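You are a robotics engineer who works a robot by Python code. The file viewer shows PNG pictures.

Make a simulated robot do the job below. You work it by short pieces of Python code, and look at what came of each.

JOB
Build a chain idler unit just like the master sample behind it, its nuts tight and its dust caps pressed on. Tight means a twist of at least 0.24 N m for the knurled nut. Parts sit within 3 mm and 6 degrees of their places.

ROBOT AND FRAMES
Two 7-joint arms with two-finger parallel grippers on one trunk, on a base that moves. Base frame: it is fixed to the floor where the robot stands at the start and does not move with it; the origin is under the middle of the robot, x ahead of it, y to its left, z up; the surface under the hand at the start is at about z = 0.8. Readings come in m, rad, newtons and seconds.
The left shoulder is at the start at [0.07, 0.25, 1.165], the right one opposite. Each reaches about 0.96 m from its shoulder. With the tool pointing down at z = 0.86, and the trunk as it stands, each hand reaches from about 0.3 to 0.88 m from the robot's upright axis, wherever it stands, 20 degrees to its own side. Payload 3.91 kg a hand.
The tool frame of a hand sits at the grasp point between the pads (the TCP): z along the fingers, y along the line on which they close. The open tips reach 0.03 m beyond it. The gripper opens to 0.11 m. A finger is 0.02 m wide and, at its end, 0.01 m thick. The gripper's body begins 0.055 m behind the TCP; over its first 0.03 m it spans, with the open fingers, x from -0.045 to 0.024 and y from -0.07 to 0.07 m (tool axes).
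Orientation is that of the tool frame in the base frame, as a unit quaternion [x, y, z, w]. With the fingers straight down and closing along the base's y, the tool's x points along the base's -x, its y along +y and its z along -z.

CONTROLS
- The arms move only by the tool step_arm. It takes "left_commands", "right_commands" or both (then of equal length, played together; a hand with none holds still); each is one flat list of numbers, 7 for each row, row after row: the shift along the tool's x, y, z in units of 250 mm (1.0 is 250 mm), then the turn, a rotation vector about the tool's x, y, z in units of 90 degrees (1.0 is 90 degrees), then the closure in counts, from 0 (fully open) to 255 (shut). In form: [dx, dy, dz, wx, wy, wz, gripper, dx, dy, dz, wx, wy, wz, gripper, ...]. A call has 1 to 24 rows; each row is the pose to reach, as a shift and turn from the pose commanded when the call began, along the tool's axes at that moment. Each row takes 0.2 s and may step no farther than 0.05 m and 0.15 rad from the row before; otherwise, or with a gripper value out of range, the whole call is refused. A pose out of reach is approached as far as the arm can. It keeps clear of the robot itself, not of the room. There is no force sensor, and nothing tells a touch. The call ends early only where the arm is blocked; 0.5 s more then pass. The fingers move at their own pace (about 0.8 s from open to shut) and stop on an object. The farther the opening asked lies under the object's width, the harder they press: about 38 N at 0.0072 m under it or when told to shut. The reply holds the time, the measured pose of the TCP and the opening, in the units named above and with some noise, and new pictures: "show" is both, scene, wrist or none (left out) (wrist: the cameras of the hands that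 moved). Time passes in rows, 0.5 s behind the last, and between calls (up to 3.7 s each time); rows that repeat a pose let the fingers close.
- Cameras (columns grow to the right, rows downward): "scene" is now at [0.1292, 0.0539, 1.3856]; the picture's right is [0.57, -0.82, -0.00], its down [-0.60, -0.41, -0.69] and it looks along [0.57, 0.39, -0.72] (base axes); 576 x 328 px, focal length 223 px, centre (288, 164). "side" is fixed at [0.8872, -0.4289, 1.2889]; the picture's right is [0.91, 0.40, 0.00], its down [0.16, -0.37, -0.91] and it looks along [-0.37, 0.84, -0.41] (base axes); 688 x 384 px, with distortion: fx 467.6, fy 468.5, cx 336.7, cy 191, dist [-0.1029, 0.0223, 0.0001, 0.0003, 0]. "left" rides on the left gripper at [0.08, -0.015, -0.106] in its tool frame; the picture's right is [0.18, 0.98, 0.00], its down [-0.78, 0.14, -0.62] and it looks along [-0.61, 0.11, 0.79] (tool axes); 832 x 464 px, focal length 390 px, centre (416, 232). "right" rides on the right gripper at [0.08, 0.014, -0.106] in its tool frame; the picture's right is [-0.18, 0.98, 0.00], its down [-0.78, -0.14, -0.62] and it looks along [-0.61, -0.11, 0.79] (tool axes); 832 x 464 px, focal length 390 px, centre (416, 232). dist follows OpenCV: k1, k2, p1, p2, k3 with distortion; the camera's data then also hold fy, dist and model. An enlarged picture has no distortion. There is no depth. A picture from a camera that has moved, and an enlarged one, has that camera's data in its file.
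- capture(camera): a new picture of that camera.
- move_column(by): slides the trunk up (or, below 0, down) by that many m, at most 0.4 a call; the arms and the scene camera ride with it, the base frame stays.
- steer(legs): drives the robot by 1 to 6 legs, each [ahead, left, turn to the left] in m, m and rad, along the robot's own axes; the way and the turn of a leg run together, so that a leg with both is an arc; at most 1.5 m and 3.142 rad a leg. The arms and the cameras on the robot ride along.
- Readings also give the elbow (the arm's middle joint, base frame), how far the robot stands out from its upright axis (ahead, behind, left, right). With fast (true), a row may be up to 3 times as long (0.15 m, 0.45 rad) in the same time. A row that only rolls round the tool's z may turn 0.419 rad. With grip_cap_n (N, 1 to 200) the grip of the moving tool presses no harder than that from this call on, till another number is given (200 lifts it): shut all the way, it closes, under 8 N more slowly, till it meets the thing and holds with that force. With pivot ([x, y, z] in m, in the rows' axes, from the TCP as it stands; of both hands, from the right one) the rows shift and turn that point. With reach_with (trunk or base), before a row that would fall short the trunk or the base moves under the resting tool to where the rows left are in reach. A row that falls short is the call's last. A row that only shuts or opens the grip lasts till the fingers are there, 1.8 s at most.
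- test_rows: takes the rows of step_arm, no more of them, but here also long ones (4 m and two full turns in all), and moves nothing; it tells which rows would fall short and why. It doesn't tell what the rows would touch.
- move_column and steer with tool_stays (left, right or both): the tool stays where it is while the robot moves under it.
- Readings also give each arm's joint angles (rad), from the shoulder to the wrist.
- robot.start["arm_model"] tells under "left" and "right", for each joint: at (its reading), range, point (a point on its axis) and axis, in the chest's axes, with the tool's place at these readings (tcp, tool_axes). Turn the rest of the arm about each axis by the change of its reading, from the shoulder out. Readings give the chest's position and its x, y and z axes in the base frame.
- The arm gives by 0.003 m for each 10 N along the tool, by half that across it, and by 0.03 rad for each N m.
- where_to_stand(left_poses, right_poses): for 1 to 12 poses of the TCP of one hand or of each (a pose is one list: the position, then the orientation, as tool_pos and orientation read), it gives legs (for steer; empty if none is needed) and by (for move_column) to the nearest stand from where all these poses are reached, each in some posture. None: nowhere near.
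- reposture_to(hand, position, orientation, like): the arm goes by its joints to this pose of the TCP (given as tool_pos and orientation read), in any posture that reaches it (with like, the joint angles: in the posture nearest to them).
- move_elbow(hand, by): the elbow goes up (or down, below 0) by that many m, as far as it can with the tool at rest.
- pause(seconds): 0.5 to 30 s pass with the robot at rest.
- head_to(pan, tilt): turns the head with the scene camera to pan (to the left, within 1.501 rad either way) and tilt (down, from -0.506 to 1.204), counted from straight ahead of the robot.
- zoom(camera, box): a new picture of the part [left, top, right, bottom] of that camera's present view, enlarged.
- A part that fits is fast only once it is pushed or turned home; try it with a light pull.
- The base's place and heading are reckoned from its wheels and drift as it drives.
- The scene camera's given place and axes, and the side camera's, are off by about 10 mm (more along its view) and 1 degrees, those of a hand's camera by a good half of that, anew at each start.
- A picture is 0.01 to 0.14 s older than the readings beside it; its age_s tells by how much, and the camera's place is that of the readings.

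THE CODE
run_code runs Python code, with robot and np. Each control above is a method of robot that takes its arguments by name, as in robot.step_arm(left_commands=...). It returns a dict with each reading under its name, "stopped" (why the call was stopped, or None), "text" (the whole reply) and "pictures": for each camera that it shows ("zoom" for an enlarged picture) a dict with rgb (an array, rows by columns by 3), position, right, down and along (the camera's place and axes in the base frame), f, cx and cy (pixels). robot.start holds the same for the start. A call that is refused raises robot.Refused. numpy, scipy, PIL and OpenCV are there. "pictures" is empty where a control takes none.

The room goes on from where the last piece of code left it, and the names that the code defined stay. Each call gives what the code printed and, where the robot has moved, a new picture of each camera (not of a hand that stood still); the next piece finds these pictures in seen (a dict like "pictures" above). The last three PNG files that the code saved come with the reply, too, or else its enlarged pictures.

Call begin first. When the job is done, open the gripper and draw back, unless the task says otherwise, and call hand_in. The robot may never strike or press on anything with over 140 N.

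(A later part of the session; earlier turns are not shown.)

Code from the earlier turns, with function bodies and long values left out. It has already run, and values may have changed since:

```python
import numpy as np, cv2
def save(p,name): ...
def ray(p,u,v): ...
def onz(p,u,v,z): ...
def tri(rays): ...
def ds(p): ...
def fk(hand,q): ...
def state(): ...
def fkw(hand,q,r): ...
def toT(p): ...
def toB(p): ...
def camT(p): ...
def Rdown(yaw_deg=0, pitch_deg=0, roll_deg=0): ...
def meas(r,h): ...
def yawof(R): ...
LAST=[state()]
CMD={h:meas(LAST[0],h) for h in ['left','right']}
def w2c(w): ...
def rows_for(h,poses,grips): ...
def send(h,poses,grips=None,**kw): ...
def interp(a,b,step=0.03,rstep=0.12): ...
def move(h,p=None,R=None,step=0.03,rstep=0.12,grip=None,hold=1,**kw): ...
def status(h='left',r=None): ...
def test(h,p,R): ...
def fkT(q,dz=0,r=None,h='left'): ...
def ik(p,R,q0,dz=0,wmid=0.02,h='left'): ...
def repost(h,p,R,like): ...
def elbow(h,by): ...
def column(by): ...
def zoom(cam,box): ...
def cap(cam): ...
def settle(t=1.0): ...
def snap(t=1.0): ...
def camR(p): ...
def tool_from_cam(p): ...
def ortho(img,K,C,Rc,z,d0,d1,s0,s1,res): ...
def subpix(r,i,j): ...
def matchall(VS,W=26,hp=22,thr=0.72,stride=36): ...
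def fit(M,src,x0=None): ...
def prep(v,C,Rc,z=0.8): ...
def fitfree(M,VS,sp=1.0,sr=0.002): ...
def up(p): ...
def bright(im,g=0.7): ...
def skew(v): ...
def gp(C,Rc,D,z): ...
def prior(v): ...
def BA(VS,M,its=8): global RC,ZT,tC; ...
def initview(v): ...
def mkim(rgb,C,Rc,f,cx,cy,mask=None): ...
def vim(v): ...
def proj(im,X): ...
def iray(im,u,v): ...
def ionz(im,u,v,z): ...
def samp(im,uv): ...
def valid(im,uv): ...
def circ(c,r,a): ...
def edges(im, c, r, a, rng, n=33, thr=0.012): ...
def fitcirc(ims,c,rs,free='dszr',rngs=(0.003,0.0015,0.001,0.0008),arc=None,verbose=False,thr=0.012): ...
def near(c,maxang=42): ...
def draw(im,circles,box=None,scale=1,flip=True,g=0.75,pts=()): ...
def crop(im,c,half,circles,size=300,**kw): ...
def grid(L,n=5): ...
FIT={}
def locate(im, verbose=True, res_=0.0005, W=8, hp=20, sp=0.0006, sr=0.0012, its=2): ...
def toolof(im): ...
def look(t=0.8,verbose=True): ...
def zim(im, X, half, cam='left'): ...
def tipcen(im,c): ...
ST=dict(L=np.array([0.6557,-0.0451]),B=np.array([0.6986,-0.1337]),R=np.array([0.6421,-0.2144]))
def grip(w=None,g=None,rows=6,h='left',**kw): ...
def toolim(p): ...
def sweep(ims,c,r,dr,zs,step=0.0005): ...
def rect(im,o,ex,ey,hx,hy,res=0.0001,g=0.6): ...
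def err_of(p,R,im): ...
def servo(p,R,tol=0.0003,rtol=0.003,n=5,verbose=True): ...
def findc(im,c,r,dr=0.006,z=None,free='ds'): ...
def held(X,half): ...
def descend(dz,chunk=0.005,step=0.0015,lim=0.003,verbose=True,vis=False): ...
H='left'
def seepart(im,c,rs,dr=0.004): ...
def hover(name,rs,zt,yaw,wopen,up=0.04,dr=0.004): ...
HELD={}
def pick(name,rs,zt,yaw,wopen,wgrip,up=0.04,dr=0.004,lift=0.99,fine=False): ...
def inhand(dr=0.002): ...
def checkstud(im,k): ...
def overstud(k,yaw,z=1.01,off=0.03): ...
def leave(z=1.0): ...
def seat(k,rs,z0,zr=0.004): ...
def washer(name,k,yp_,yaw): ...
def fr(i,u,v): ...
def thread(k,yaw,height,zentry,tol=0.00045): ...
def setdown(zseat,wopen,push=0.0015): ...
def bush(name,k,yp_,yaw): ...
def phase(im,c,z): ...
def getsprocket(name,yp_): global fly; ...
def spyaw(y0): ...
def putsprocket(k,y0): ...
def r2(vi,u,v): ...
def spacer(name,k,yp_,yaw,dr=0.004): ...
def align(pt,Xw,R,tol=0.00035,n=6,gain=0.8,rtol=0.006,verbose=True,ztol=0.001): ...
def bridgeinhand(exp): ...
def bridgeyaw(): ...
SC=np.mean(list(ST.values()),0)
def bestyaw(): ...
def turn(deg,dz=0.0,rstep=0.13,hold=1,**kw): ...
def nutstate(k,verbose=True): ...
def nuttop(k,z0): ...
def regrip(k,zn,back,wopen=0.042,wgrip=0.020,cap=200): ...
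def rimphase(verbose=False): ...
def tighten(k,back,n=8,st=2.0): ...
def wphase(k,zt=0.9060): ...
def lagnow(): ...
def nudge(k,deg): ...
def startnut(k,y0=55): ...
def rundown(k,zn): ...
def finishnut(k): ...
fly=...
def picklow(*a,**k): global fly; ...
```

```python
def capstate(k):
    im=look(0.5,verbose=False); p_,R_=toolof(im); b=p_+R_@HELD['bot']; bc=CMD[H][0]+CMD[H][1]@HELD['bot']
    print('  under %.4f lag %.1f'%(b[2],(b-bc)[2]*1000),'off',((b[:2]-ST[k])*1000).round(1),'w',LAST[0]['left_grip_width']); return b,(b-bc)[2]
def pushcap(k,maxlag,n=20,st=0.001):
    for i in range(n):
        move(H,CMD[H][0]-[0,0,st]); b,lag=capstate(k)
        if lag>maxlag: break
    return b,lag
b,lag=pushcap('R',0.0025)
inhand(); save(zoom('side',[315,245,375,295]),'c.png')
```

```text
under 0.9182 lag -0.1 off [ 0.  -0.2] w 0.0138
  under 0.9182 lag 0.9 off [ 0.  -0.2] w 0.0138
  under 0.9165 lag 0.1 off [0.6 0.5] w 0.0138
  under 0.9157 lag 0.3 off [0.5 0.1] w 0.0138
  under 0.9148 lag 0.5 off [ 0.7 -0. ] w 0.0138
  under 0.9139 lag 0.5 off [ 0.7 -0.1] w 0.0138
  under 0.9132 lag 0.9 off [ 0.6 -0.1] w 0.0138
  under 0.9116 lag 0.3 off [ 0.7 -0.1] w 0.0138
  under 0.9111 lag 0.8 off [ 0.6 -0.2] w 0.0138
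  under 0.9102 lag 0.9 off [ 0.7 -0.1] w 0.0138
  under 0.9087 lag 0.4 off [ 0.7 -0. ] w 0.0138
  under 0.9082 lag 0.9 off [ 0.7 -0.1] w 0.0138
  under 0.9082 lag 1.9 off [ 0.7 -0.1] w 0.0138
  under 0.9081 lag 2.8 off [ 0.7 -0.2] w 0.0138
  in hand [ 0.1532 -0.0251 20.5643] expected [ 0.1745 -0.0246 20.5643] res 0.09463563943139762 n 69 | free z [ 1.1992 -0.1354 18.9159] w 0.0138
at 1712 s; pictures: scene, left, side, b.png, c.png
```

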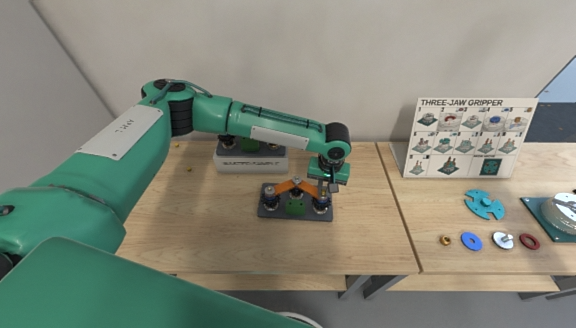

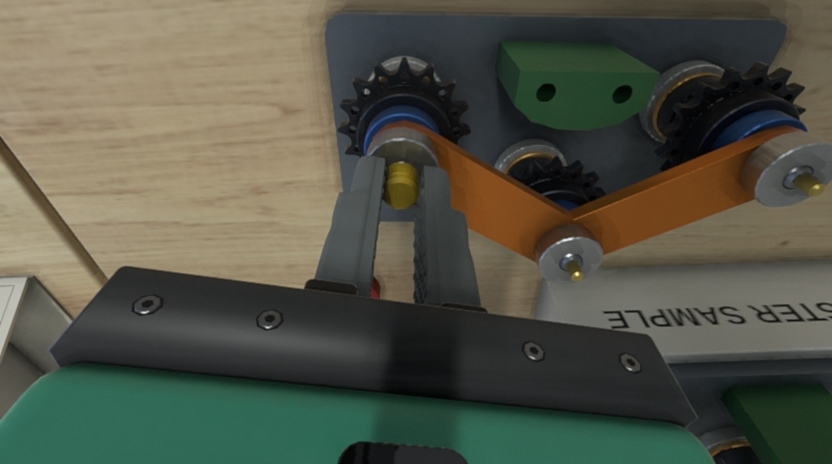

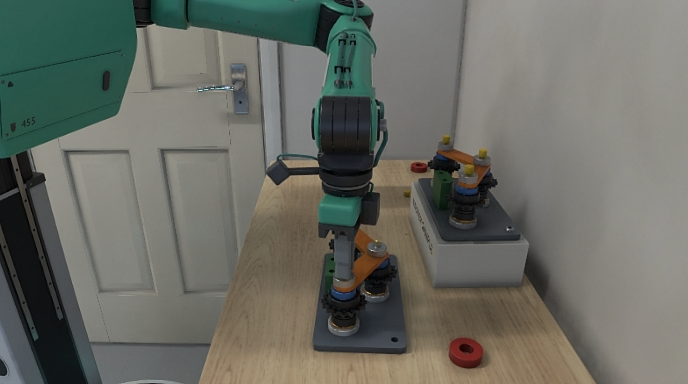

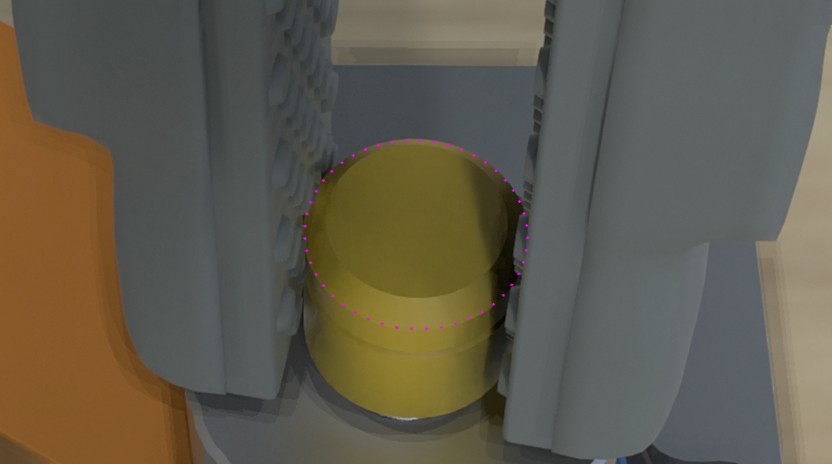

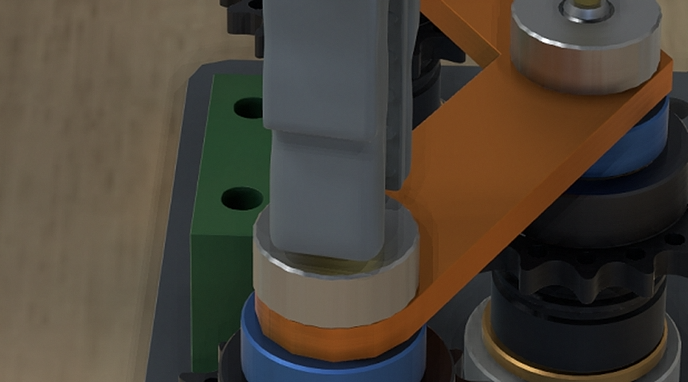

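```python
b,lag=pushcap('R',0.006,n=5); inhand()
print('ease off and pull')
move(H,CMD[H][0]+[0,0,lag-0.0005],step=0.002); capstate('R')
for i in range(3):
    move(H,CMD[H][0]+[0,0,0.0007]); b,lag=capstate('R')
inhand()
```

```text
under 0.9081 lag 3.8 off [ 0.5 -0.2] w 0.0138
  under 0.9081 lag 4.8 off [ 0.5 -0.1] w 0.0138
  under 0.9080 lag 5.7 off [ 0.6 -0.1] w 0.0138
  under 0.9080 lag 6.7 off [ 0.6 -0.1] w 0.0138
  in hand [ 0.1442 -0.0127 20.5643] expected [ 0.1532 -0.0251 20.5643] res 0.09553895764615167 n 69 | free z [ 1.1956 -0.1298 18.918 ] w 0.0138
ease off and pull
  under 0.9083 lag 0.8 off [0.1 0.1] w 0.0138
  under 0.9083 lag 0.1 off [0.1 0. ] w 0.0138
  under 0.9083 lag -0.6 off [0.2 0.1] w 0.0138
  under 0.9083 lag -1.3 off [0.1 0.1] w 0.0138
  in hand [ 0.1488 -0.0248 20.5643] expected [ 0.1442 -0.0127 20.5643] res 0.09077024405709702 n 69 | free z [ 1.1287 -0.1354 19.0212] w 0.0138
at 1721 s; pictures: scene, side, b.png
```

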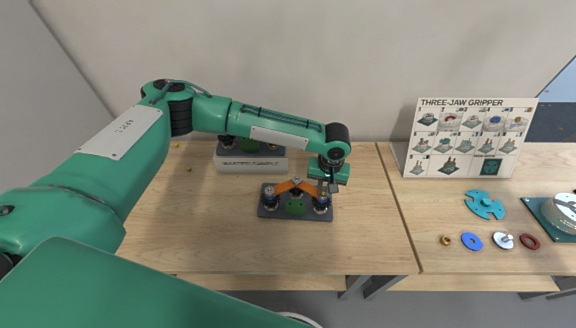

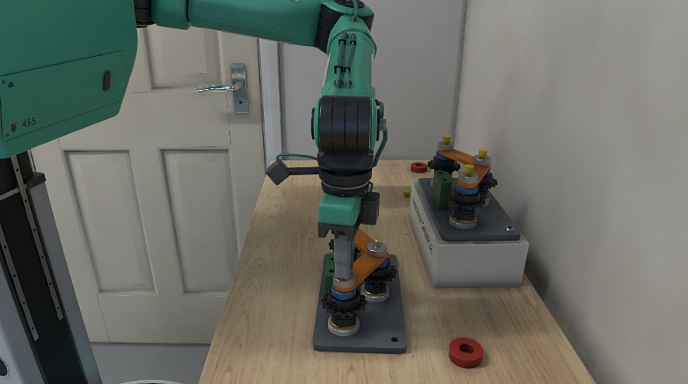

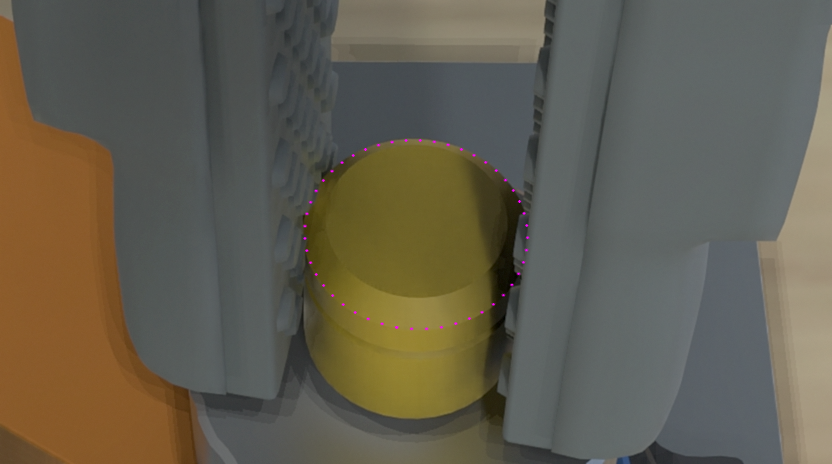

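```python
move(H,CMD[H][0]+[0,0,0.001]); b,lag=capstate('R')
move(H,CMD[H][0]-[0,0,0.005-lag+(b[2]-0.9083)],step=0.002); b,lag=capstate('R')
move(H,CMD[H][0]+[0,0,lag-0.0005],step=0.002); capstate('R')
grip(0.028,rows=4); leave(0.99)
def capcheck(k):
    im=look(verbose=False); c=np.r_[ST[k],0.9205]; z=zim(im,c,0.016); f_=fitcirc([z],c,[0.0074],free='z',rngs=(0.001,0.0006,0.0005)); print('  cap',k,'rim z %.4f'%f_[0][2],f_[2:])
    save(draw(z,[(f_[0],0.0074)]),'a.png')
capcheck('R'); save(zoom('side',[315,245,375,295]),'c.png')
```

```text
under 0.9083 lag -2.3 off [0.2 0.1] w 0.0138
  under 0.9083 lag 5.0 off [0.2 0.1] w 0.0138
  under 0.9083 lag 0.5 off [0.2 0.1] w 0.0138
  cap R rim z 0.9210 (0.09077188681808154, 71)
at 1729 s; pictures: scene, left, side, a.png, c.png
```

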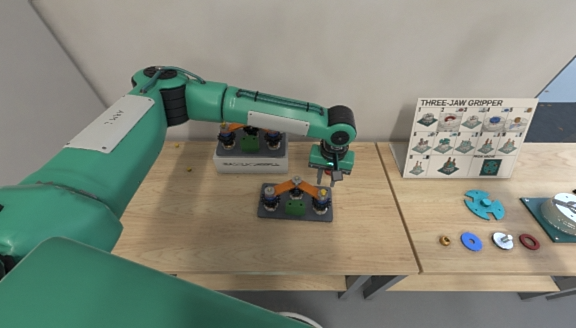

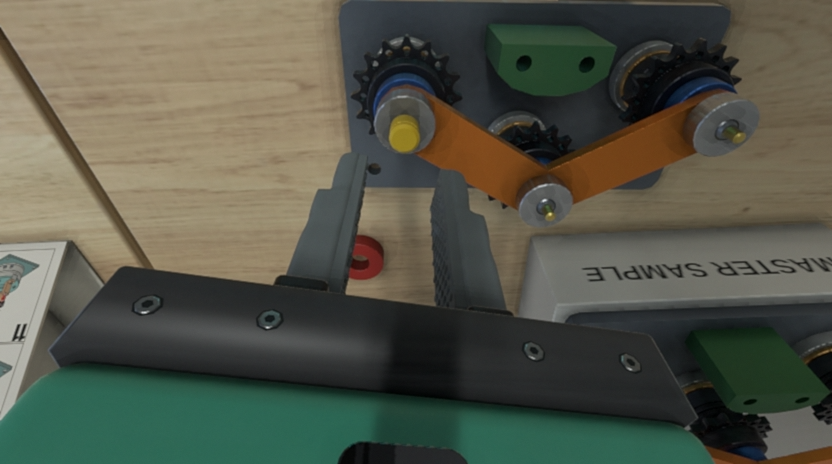

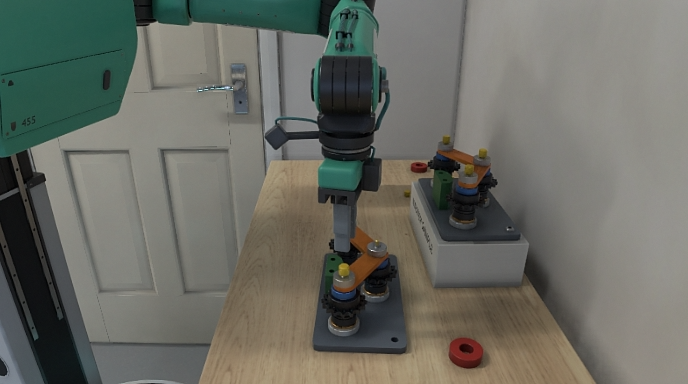

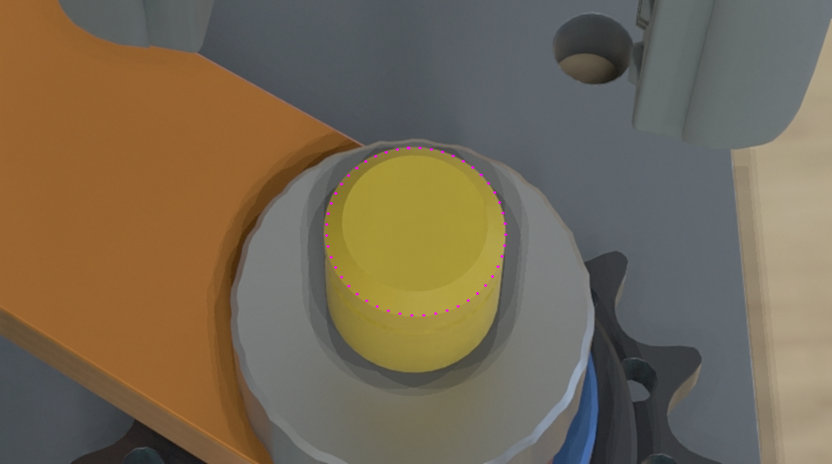

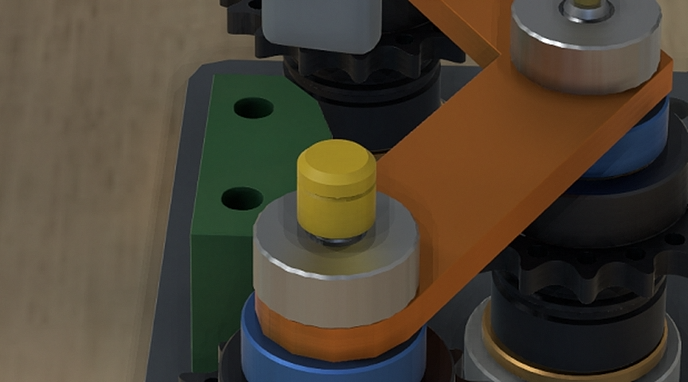

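```python
def fitcap(k,yaw):
    thread(k,yaw,0.0122,0.9195,tol=0.0003)
    b,lag=pushcap(k,0.0025); assert b[2]<0.9092
    b,lag=pushcap(k,0.0058,n=5); z0=b[2]
    move(H,CMD[H][0]+[0,0,lag-0.0005],step=0.002); b,lag=capstate(k)
    move(H,CMD[H][0]+[0,0,lag+0.0018],step=0.0008); b,lag=capstate(k); print('  pulled: rose %.1f mm'%((b[2]-z0)*1000))
    move(H,CMD[H][0]-[0,0,0.005-lag+(b[2]-z0)],step=0.002); b,lag=capstate(k); inhand()
    move(H,CMD[H][0]+[0,0,lag-0.0005],step=0.002)
    grip(0.028,rows=4); leave(0.99); capcheck(k)
move(H,[0.64,-0.2,1.02]); move(H,[0.69,0.29,1.02],Rdown(-15),step=0.035,grip=w2c(0.032))
pick('c2',[0.0074],0.8335,-15,0.032,0.004,lift=1.02,fine=True)
move(H,[0.69,0.27,1.02],step=0.035,hold=0)
fitcap('B',-10)
save(zoom('side',[300,205,410,305]),'c.png')
```

```text
left pos [0.8262 0.2925 0.8744] yaw -15.0 err mm [0.89 1.25 0.9 ] deg [ 0.19  0.17 -0.  ] w 0.0319 elb [0.526 0.431 1.241] q [ 1.29  1.16 -1.8   1.34  1.57 -1.08  0.24]
  locate n 222 med 0.06 dC [-0.28 -0.72  0.08] dR [-0.3 -0.  -1.1]
  part at [0.8254 0.2912 0.8126] shift mm [ 0.15 -0.02  0.  ] res 0.09507077367606945 n 71
  align n=181 err mm [-0.38  0.59 -1.23] mrad [-3.2 -1.8 -0.3]
  align n=182 err mm [-0.13 -0.2  -0.44] mrad [-2.6 -0.6 -0.2]
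  part at [0.8254 0.2912 0.8126] shift mm [ 0.02 -0.02  0.  ] res 0.10424655881331127 n 72
  gripped w 0.0135 tcp [0.8254 0.2896 0.8336]
  in hand [ 0.1324  0.0161 20.987 ] expected [ 0.3463  0.     20.987 ] res 0.10435554543671531 n 71 | free z [ 1.0559 -0.1024 19.4722] w 0.0135
  locate n 718 med 0.07 dC [-0.08 -0.07 -0.62] dR [0.2 0.5 0.2]
  plate check [('tipB', [0.23, -0.01]), ('h1', [0.34, 0.1]), ('h2', [0.02, -0.21])]
  in hand [ 0.0876  0.0299 20.987 ] expected [ 0.1324  0.0161 20.987 ] res 0.09784959192059121 n 71 | free z [ 1.0544 -0.1011 19.4506] w 0.0135
  align n=477 err mm [ 0.91 -0.51  0.59] mrad [-3.   5.3  4.9]
  align n=470 err mm [ 0.22 -0.31  0.88] mrad [-3.   5.5  4.9]
  align n=454 err mm [-0.57 -0.12  0.65] mrad [-4.3 -4.8 -3.7]
  align n=462 err mm [0.21 0.09 0.19] mrad [ 3.2  3.4 -3.6]
  under 0.9185 lag 0.1 off [-0.5 -0.2] w 0.0135
  under 0.9168 lag -0.6 off [-0.2  0.4] w 0.0135
  under 0.9162 lag -0.2 off [-0.3  0.1] w 0.0135
  under 0.9150 lag -0.5 off [-0.2 -0.1] w 0.0135
  under 0.9141 lag -0.3 off [-0.2 -0.2] w 0.0135
  under 0.9127 lag -0.7 off [-0.1 -0.3] w 0.0135
  under 0.9119 lag -0.6 off [-0.1 -0.3] w 0.0135
  under 0.9111 lag -0.4 off [-0.2  0.2] w 0.0135
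  under 0.9103 lag -0.2 off [-0.1  0.1] w 0.0135
  under 0.9094 lag -0.0 off [-0.2 -0. ] w 0.0135
  under 0.9086 lag 0.1 off [-0.1 -0.2] w 0.0135
  under 0.9081 lag 0.7 off [-0.1 -0.3] w 0.0135
  under 0.9081 lag 1.6 off [-0.1 -0.4] w 0.0135
  under 0.9080 lag 2.6 off [-0.1 -0.4] w 0.0135
  under 0.9080 lag 3.6 off [-0.  -0.4] w 0.0135
  under 0.9081 lag 4.6 off [ 0.2 -0.2] w 0.0135
  under 0.9080 lag 5.6 off [ 0.3 -0.2] w 0.0135
  under 0.9079 lag 6.5 off [ 0.4 -0.3] w 0.0135
  under 0.9080 lag 0.6 off [ 0.8 -0.1] w 0.0135
  under 0.9080 lag -1.8 off [ 0.8 -0. ] w 0.0135
  pulled: rose 0.1 mm
  under 0.9079 lag 4.9 off [ 0.9 -0.1] w 0.0135
  in hand [ 0.3924  0.0739 20.987 ] expected [ 0.0876  0.0299 20.987 ] res 0.10109510862776026 n 71 | free z [ 1.4476 -0.0855 19.3499] w 0.0135
  cap B rim z 0.9212 (0.0841112689151228, 72)
at 1785 s; pictures: scene, left, side, b.png, a.png, c.png
```

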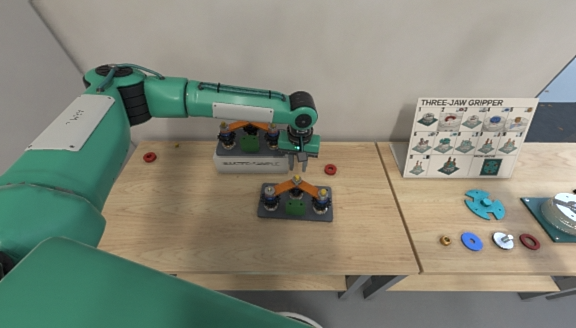

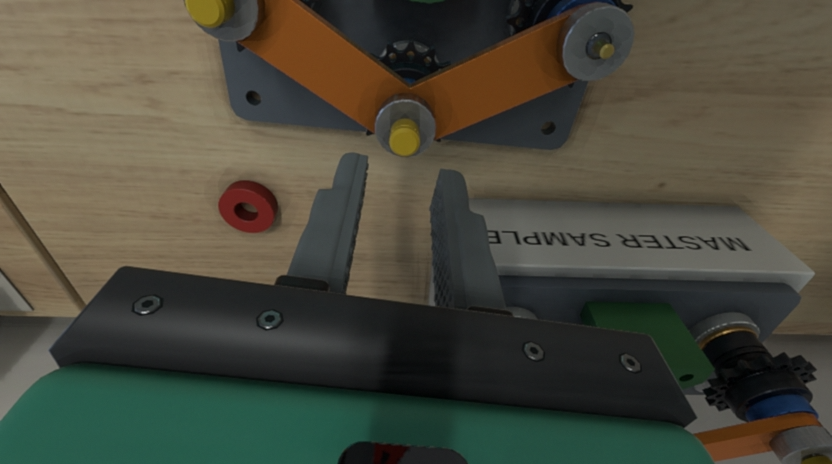

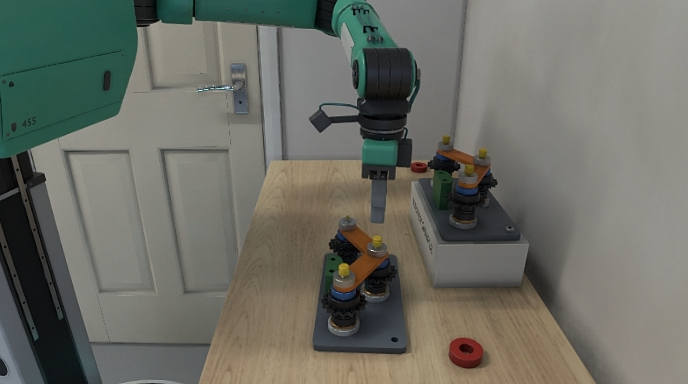

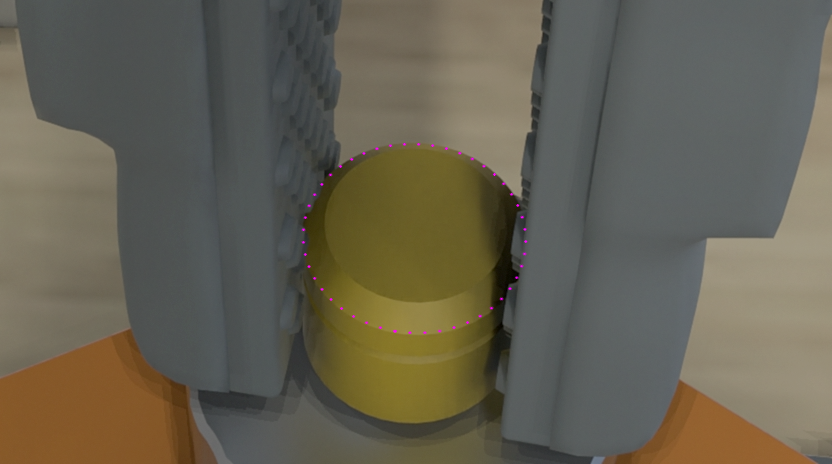

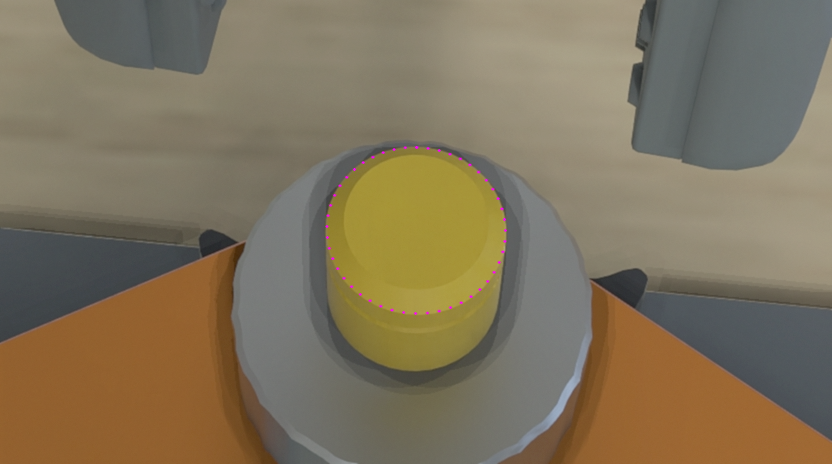

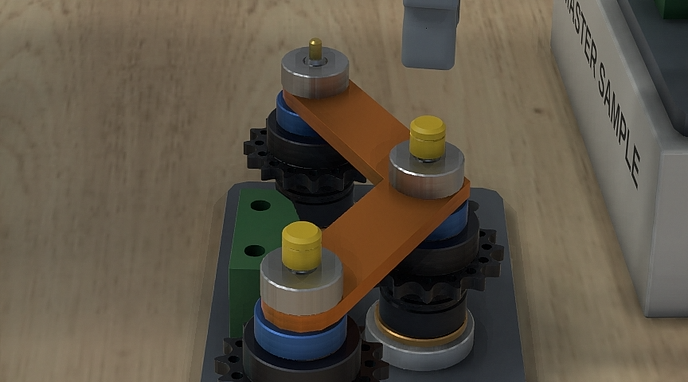

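```python
move(H,[0.69,-0.1,1.03]); move(H,[0.70,0.30,1.10],Rdown(0),step=0.035,grip=w2c(0.032))
column(-0.09); status()
Rl=Rdown(0,-10); gpt=np.array([0,0,0.0263]); c=np.array([0.9627,0.3832,0.808])
print(test(H,c-Rl@gpt,Rl)['text'])
move(H,[0.86,0.38,0.98],Rl,step=0.03); status()
move(H,c+[-0.015,0,0.045]-Rl@gpt,Rl,step=0.02); status()
im=look(); f_,z=seepart(im,np.array([0.9627,0.3832,0.8126]),[0.0074]); save(draw(z,[(f_[0],0.0074)]),'a.png')
save(zoom('side',[380,40,540,200]),'b.png')
```

```text
chest z 1.2057 None
left pos [0.7002 0.3013 1.0127] yaw -0.1 err mm [0.18 1.35 2.7 ] deg [-0.11  0.03 -0.13] w 0.0316 elb [0.395 0.513 1.203] q [ 1.58  1.58 -1.58  1.94  1.57 -1.57  0.66]
every row is in reach
left pos [0.8601 0.3807 0.9832] yaw -0.1 err mm [0.11 0.68 3.2 ] deg [-0.18 -0.08 -0.15] w 0.0316 elb [0.466 0.479 1.206] q [ 1.53  1.37 -1.63  1.39  1.52 -1.31  0.33]
left pos [0.9436 0.3853 0.881 ] yaw -0.1 err mm [0.5  2.11 2.1 ] deg [-0.18 -0.08 -0.15] w 0.0316 elb [0.548 0.407 1.164] q [ 1.34  1.09 -1.61  0.92  1.62 -1.13  0.12]
  locate n 209 med 0.08 dC [-0.33 -0.73  0.01] dR [-0.9  0.1 -0.4]
  part at [0.9625 0.3833 0.8126] shift mm [-0.16  0.08  0.  ] res 0.09873648041572444 n 72
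at 1797 s; pictures: scene, right, left, side, a.png, b.png
```

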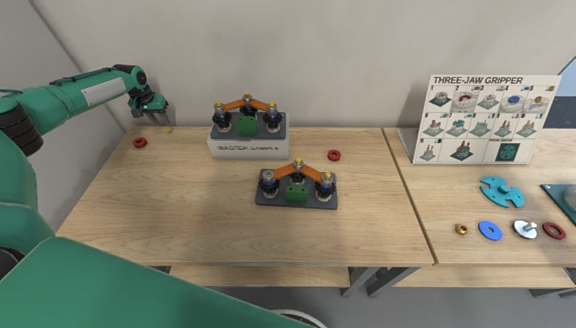

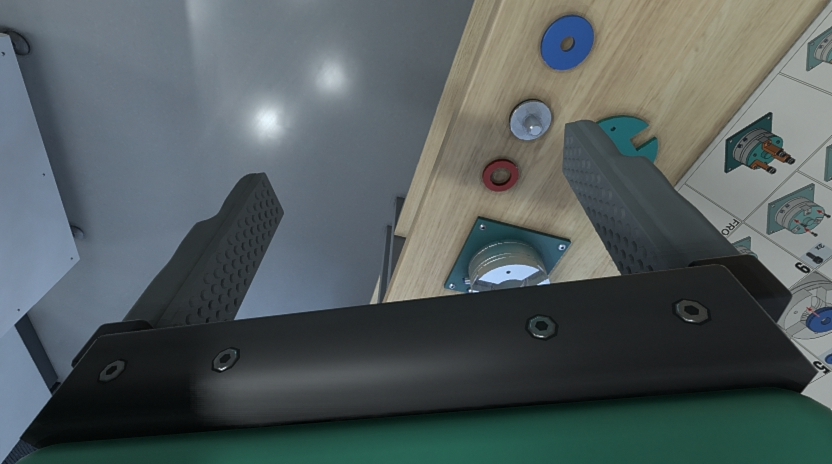

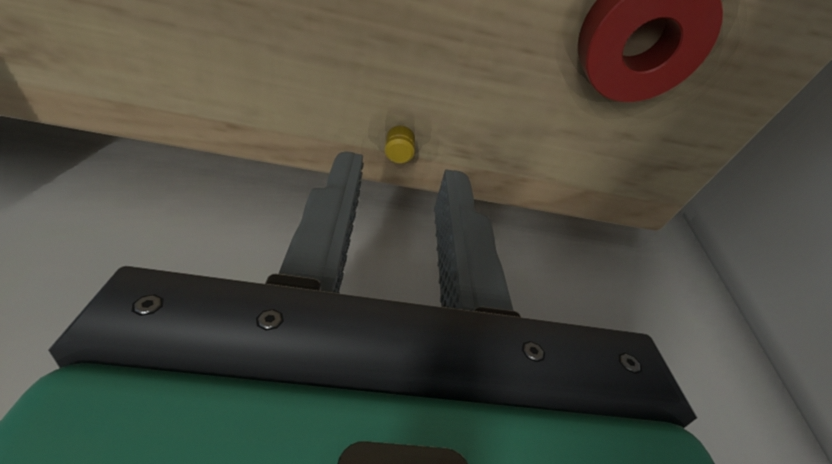

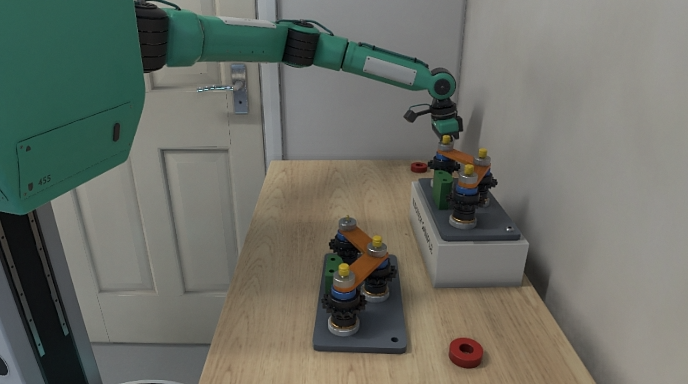

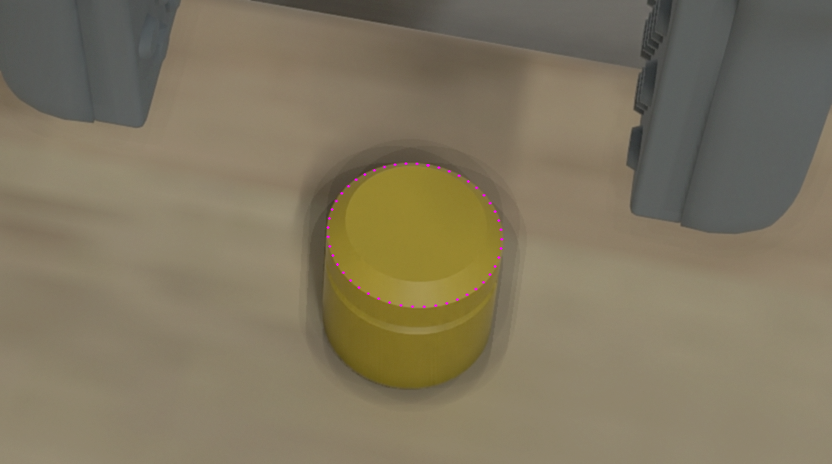

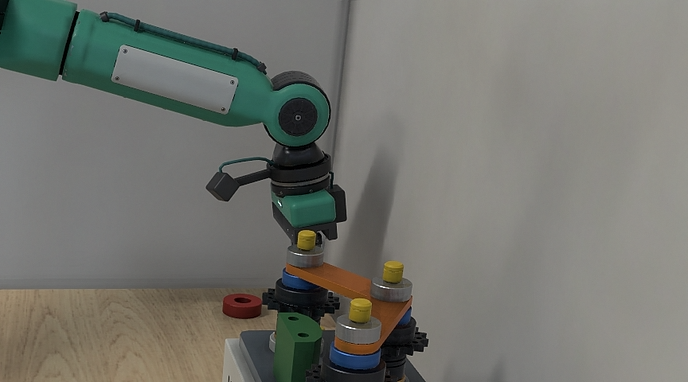

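```python
c=np.r_[f_[0][:2],0.808]
move(H,c+[0,0,0.018]-Rl@gpt,Rl,step=0.012)
align(gpt,c+[0,0,0.018],Rl,tol=0.0007,n=3)
move(H,CMD[H][0]-[0,0,0.018],step=0.004)
align(gpt,c,Rl,tol=0.0007,n=2)
print(grip(0.004,rows=5)); im=look(verbose=False); p_,R_=toolof(im); under=R_.T@(np.r_[c[:2],0.8004]-p_); under[1]=0
move(H,CMD[H][0]+[0,0,0.01],step=0.004,hold=0); move(H,CMD[H][0]+[-0.01,0,0.03],step=0.01)
save(up(held([0,0,0.025],0.016)),'b.png'); print(LAST[0]['left_grip_width'])
spot=np.array([0.76,0.33,0.8004])
move(H,spot+[0,0,0.04]-R_@under,R_,step=0.025); move(H,spot+[0,0,0.005]-R_@under,R_,step=0.012)
align(under,spot+[0,0,0.005],R_,tol=0.002,n=3,ztol=0.0007)
descend(0.0055,chunk=0.002,vis=True); p_,R2=toolof(look(verbose=False)); print('underside',p_+R2@under)
grip(0.032,rows=4); move(H,CMD[H][0]+[0,0,0.04],step=0.01)
FIT['c3']=(np.r_[(p_+R2@under)[:2],0.8126],)
im=look(); f_,z=seepart(im,FIT['c3'][0],[0.0074]); save(draw(z,[(f_[0],0.0074)]),'a.png')
```

```text
align n=172 err mm [ 0.13  0.05 -1.85] mrad [0.4 1.5 3.6]
  align n=168 err mm [ 0.06  0.07 -0.72] mrad [ 0.8  1.6 -4.7]
  align n=131 err mm [-0.18 -0.36 -0.49] mrad [ 1.1  1.7 -4.5]
0.014
0.014
  align n=115 err mm [-0.94  0.33 -1.19] mrad [-1.   0.7 -0.5]
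  align n=107 err mm [-0.59 -0.52  0.62] mrad [-0.7 -0.1 -0.1]
  down [(np.float64(0.8364), [-0.0, 0.1, -0.9]), (np.float64(0.8351), [-0.6, -0.3, -0.3]), (np.float64(0.8343), [-0.2, -0.5, 0.7])]
underside [0.7602 0.3297 0.8004]
  locate n 216 med 0.06 dC [ 0.44 -0.59  0.35] dR [-0.2 -0.3  0.5]
  part at [0.7602 0.3297 0.8126] shift mm [ 0.03 -0.02  0.  ] res 0.08964553732500845 n 72
at 1820 s; pictures: scene, left, side, b.png, a.png
```

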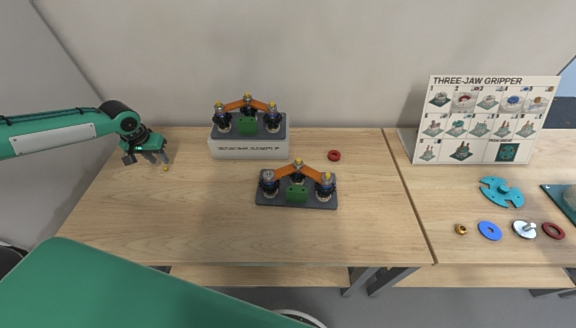

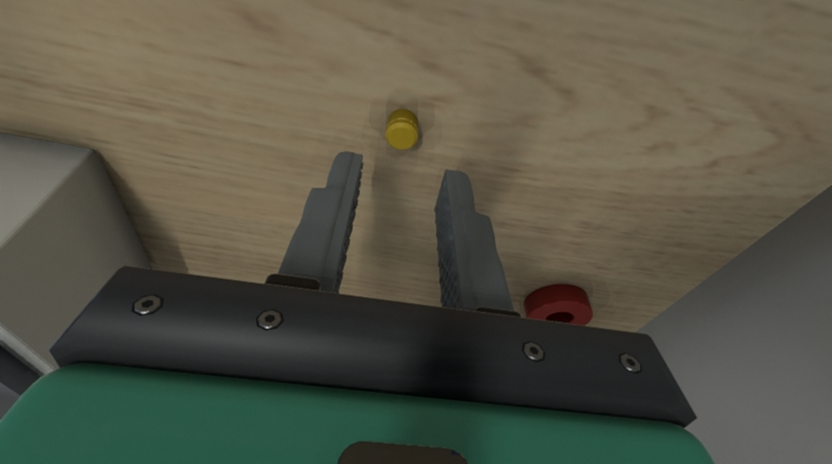

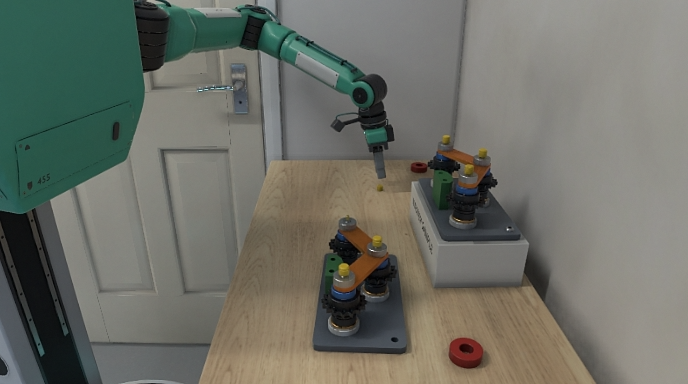

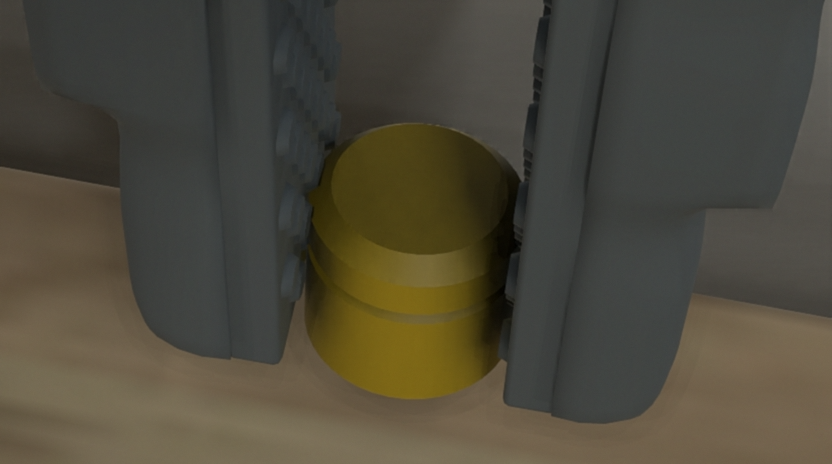

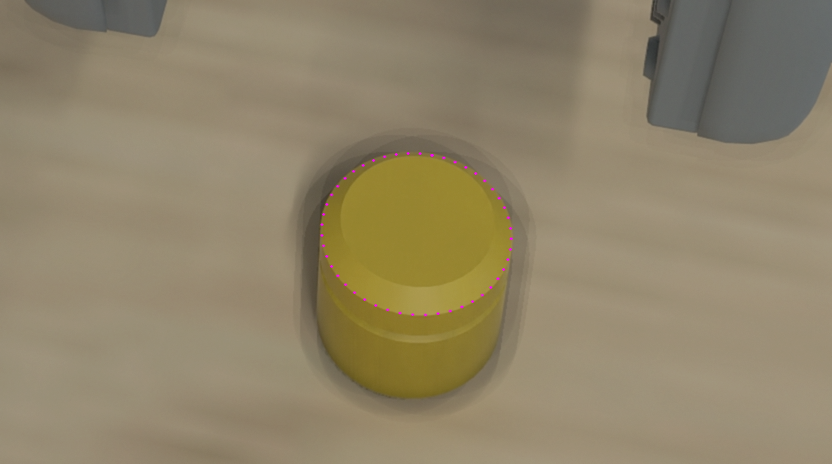

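```python
picklow('c3',[0.0074],0.8335,-10,0.032,0.004,lift=1.02,fine=True)
move(H,[0.68,0.22,1.02],step=0.035,hold=0)
fitcap('L',-5)
save(zoom('side',[300,205,410,305]),'c.png')
```

```text
left pos [0.7591 0.3298 0.8722] yaw -10.2 err mm [-1.05  0.14 -1.3 ] deg [ 0.4  -0.25 -0.15] w 0.0316 elb [0.447 0.49  1.185] q [ 1.29  1.43 -1.64  1.65  1.49 -1.23  0.36]
  locate n 227 med 0.05 dC [-0.07 -0.02  0.74] dR [ 0.5 -0.3 -0.6]
  part at [0.7603 0.3297 0.8126] shift mm [0.07 0.01 0.  ] res 0.09354560879029031 n 71
  align n=114 err mm [ 0.46 -0.23  0.67] mrad [-4.8  4.2  0.6]
  align n=114 err mm [ 0.35 -0.21  0.6 ] mrad [ 2.9 -5.3  0. ]
  align n=118 err mm [-0.23 -0.06 -0.64] mrad [3.8 3.9 0.5]
  part at [0.7602 0.3297 0.8126] shift mm [-0.02  0.    0.  ] res 0.10142624273557074 n 72
  gripped w 0.0137 tcp [0.7608 0.3293 0.8329]
  in hand [ 0.4671  0.0169 20.2997] expected [ 0.6898  0.     20.2997] res 0.09450044801812776 n 71 | free z [ 1.2289 -0.0839 19.0246] w 0.0137
  locate n 816 med 0.07 dC [0.29 0.23 0.19] dR [-1.1  0.5  0.1]
  plate check [('tipL', [0.14, 0.1]), ('h1', [0.36, 0.0]), ('h2', [0.01, -0.09])]
  in hand [ 0.3605  0.0102 20.2997] expected [ 0.4671  0.0169 20.2997] res 0.07902859302005155 n 67 | free z [ 1.2576 -0.0868 18.9449] w 0.0137
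  align n=361 err mm [-0.44 -1.54  1.89] mrad [-2.1 -2.4  4.3]
  align n=350 err mm [-0.19 -1.47  1.05] mrad [-2.  -2.6  4.2]
  align n=356 err mm [-0.53 -0.27  0.36] mrad [-3.2 -3.7 -4.4]
  align n=348 err mm [-0.17 -0.17  0.06] mrad [-4.5  4.9  4.4]
  under 0.9181 lag -0.3 off [ 0.7 -0. ] w 0.0137
  under 0.9173 lag -0.1 off [ 0.2 -1.1] w 0.0137
  under 0.9167 lag 0.3 off [-0.1 -1.1] w 0.0137
  under 0.9155 lag 0.0 off [ 0.2 -0.5] w 0.0137
  under 0.9148 lag 0.4 off [ 0.8 -0.4] w 0.0137
  under 0.9141 lag 0.7 off [ 0.4 -0.4] w 0.0137
  under 0.9124 lag -0.0 off [ 0.8 -0.3] w 0.0137
  under 0.9116 lag 0.2 off [ 0.4 -0.3] w 0.0137
  under 0.9116 lag 1.2 off [ 0.4 -0.3] w 0.0137
  under 0.9110 lag 1.6 off [ 0.2 -0.3] w 0.0137
  under 0.9092 lag 0.8 off [-0.1 -0.2] w 0.0137
  under 0.9083 lag 0.8 off [ 0.  -0.2] w 0.0137
  under 0.9081 lag 1.7 off [-0.1 -0.2] w 0.0137
  under 0.9080 lag 2.6 off [ 0.  -0.2] w 0.0137
  under 0.9079 lag 3.5 off [ 0.  -0.3] w 0.0137
  under 0.9080 lag 4.6 off [ 0.1 -0.2] w 0.0137
  under 0.9080 lag 5.6 off [ 0.1 -0.2] w 0.0137
  under 0.9080 lag 6.6 off [ 0.1 -0.3] w 0.0137
  under 0.9081 lag 0.6 off [ 0.2 -0.2] w 0.0137
  under 0.9081 lag -1.8 off [0.2 0. ] w 0.0137
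  pulled: rose 0.2 mm
  under 0.9082 lag 5.2 off [ 0.3 -0. ] w 0.0137
  in hand [ 0.2936  0.044  20.2997] expected [ 0.3605  0.0102 20.2997] res 0.0830522400963726 n 67 | free z [ 1.3615 -0.0961 18.7093] w 0.0137
  cap L rim z 0.9210 (0.10814437989425767, 71)
at 1869 s; pictures: scene, left, side, b.png, a.png, c.png
```

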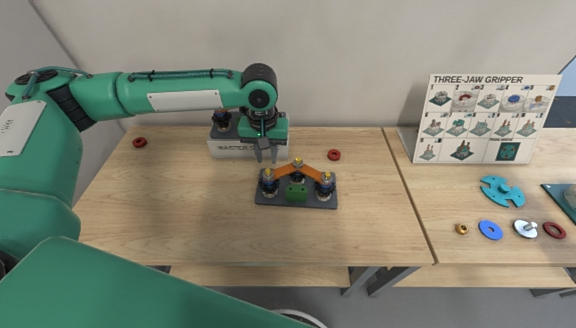

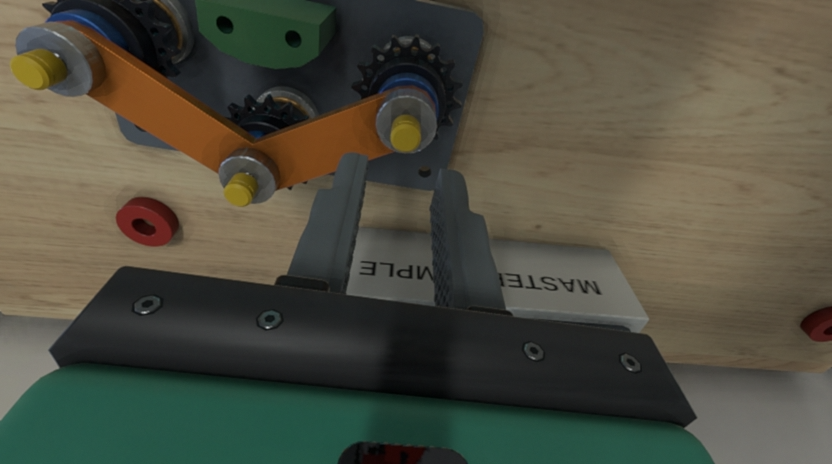

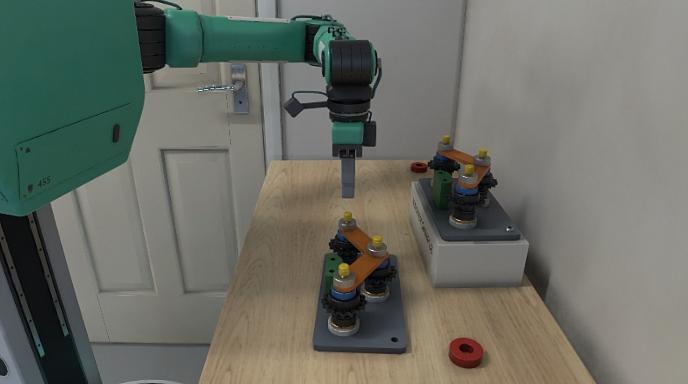

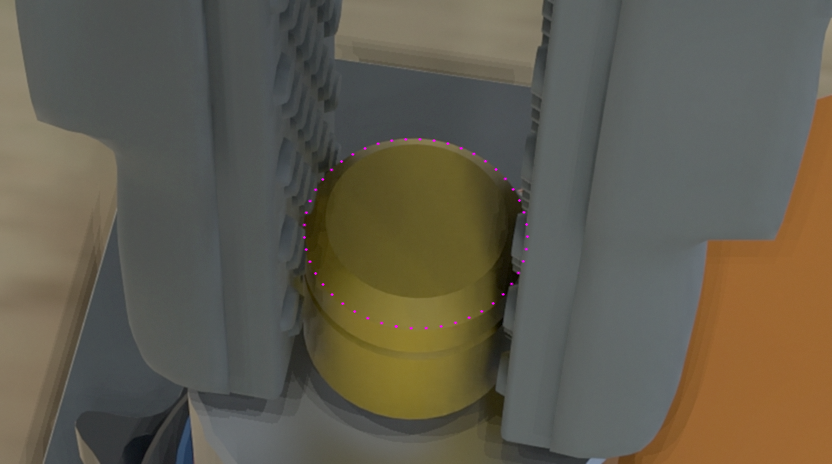

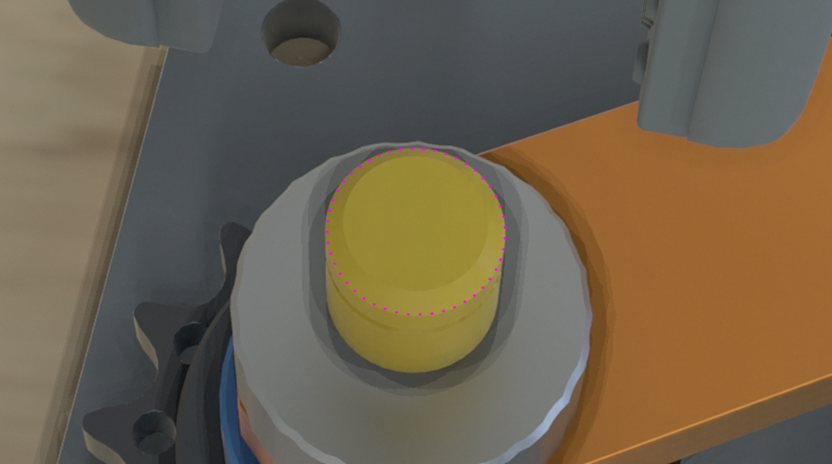

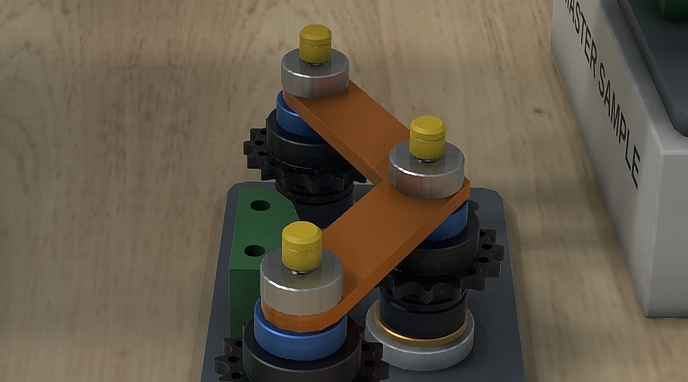

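```python
move(H,[0.62,-0.08,1.02],Rdown(-14)); grip(0.11,rows=4)
print(test(H,[0.555,-0.11,0.96],Rdown(-14,-30))['text'])
move(H,[0.565,-0.11,1.0],Rdown(-14,-25)); move(H,[0.555,-0.11,0.96],Rdown(-14,-30),step=0.015); status()
im=look(); z=zim(im,np.r_[SC,0.865],0.075)
C_=[]
for k in ST:
    for zz,r in [(0.8122,0.024),(0.874,0.023),(0.886,0.018),(0.906,0.016),(0.9208,0.0074)]: C_.append((np.r_[ST[k],zz],r))
save(draw(z,[],scale=2,g=0.65),'a.png'); save(draw(z,C_,scale=2,g=0.65),'b.png')
```

```text
every row is in reach
left pos [ 0.5559 -0.1116  0.9592] yaw -14.1 err mm [ 0.9  -1.61 -0.8 ] deg [0.35 0.17 0.06] w 0.1101 elb [0.645 0.238 1.148] q [ 1.4   0.6  -1.7   2.42  0.82 -1.7   1.87]
  locate n 707 med 0.08 dC [-0.3   0.44  0.63] dR [-0.4  1.  -0.3]
at 1875 s; pictures: scene, left, side, a.png, b.png
```

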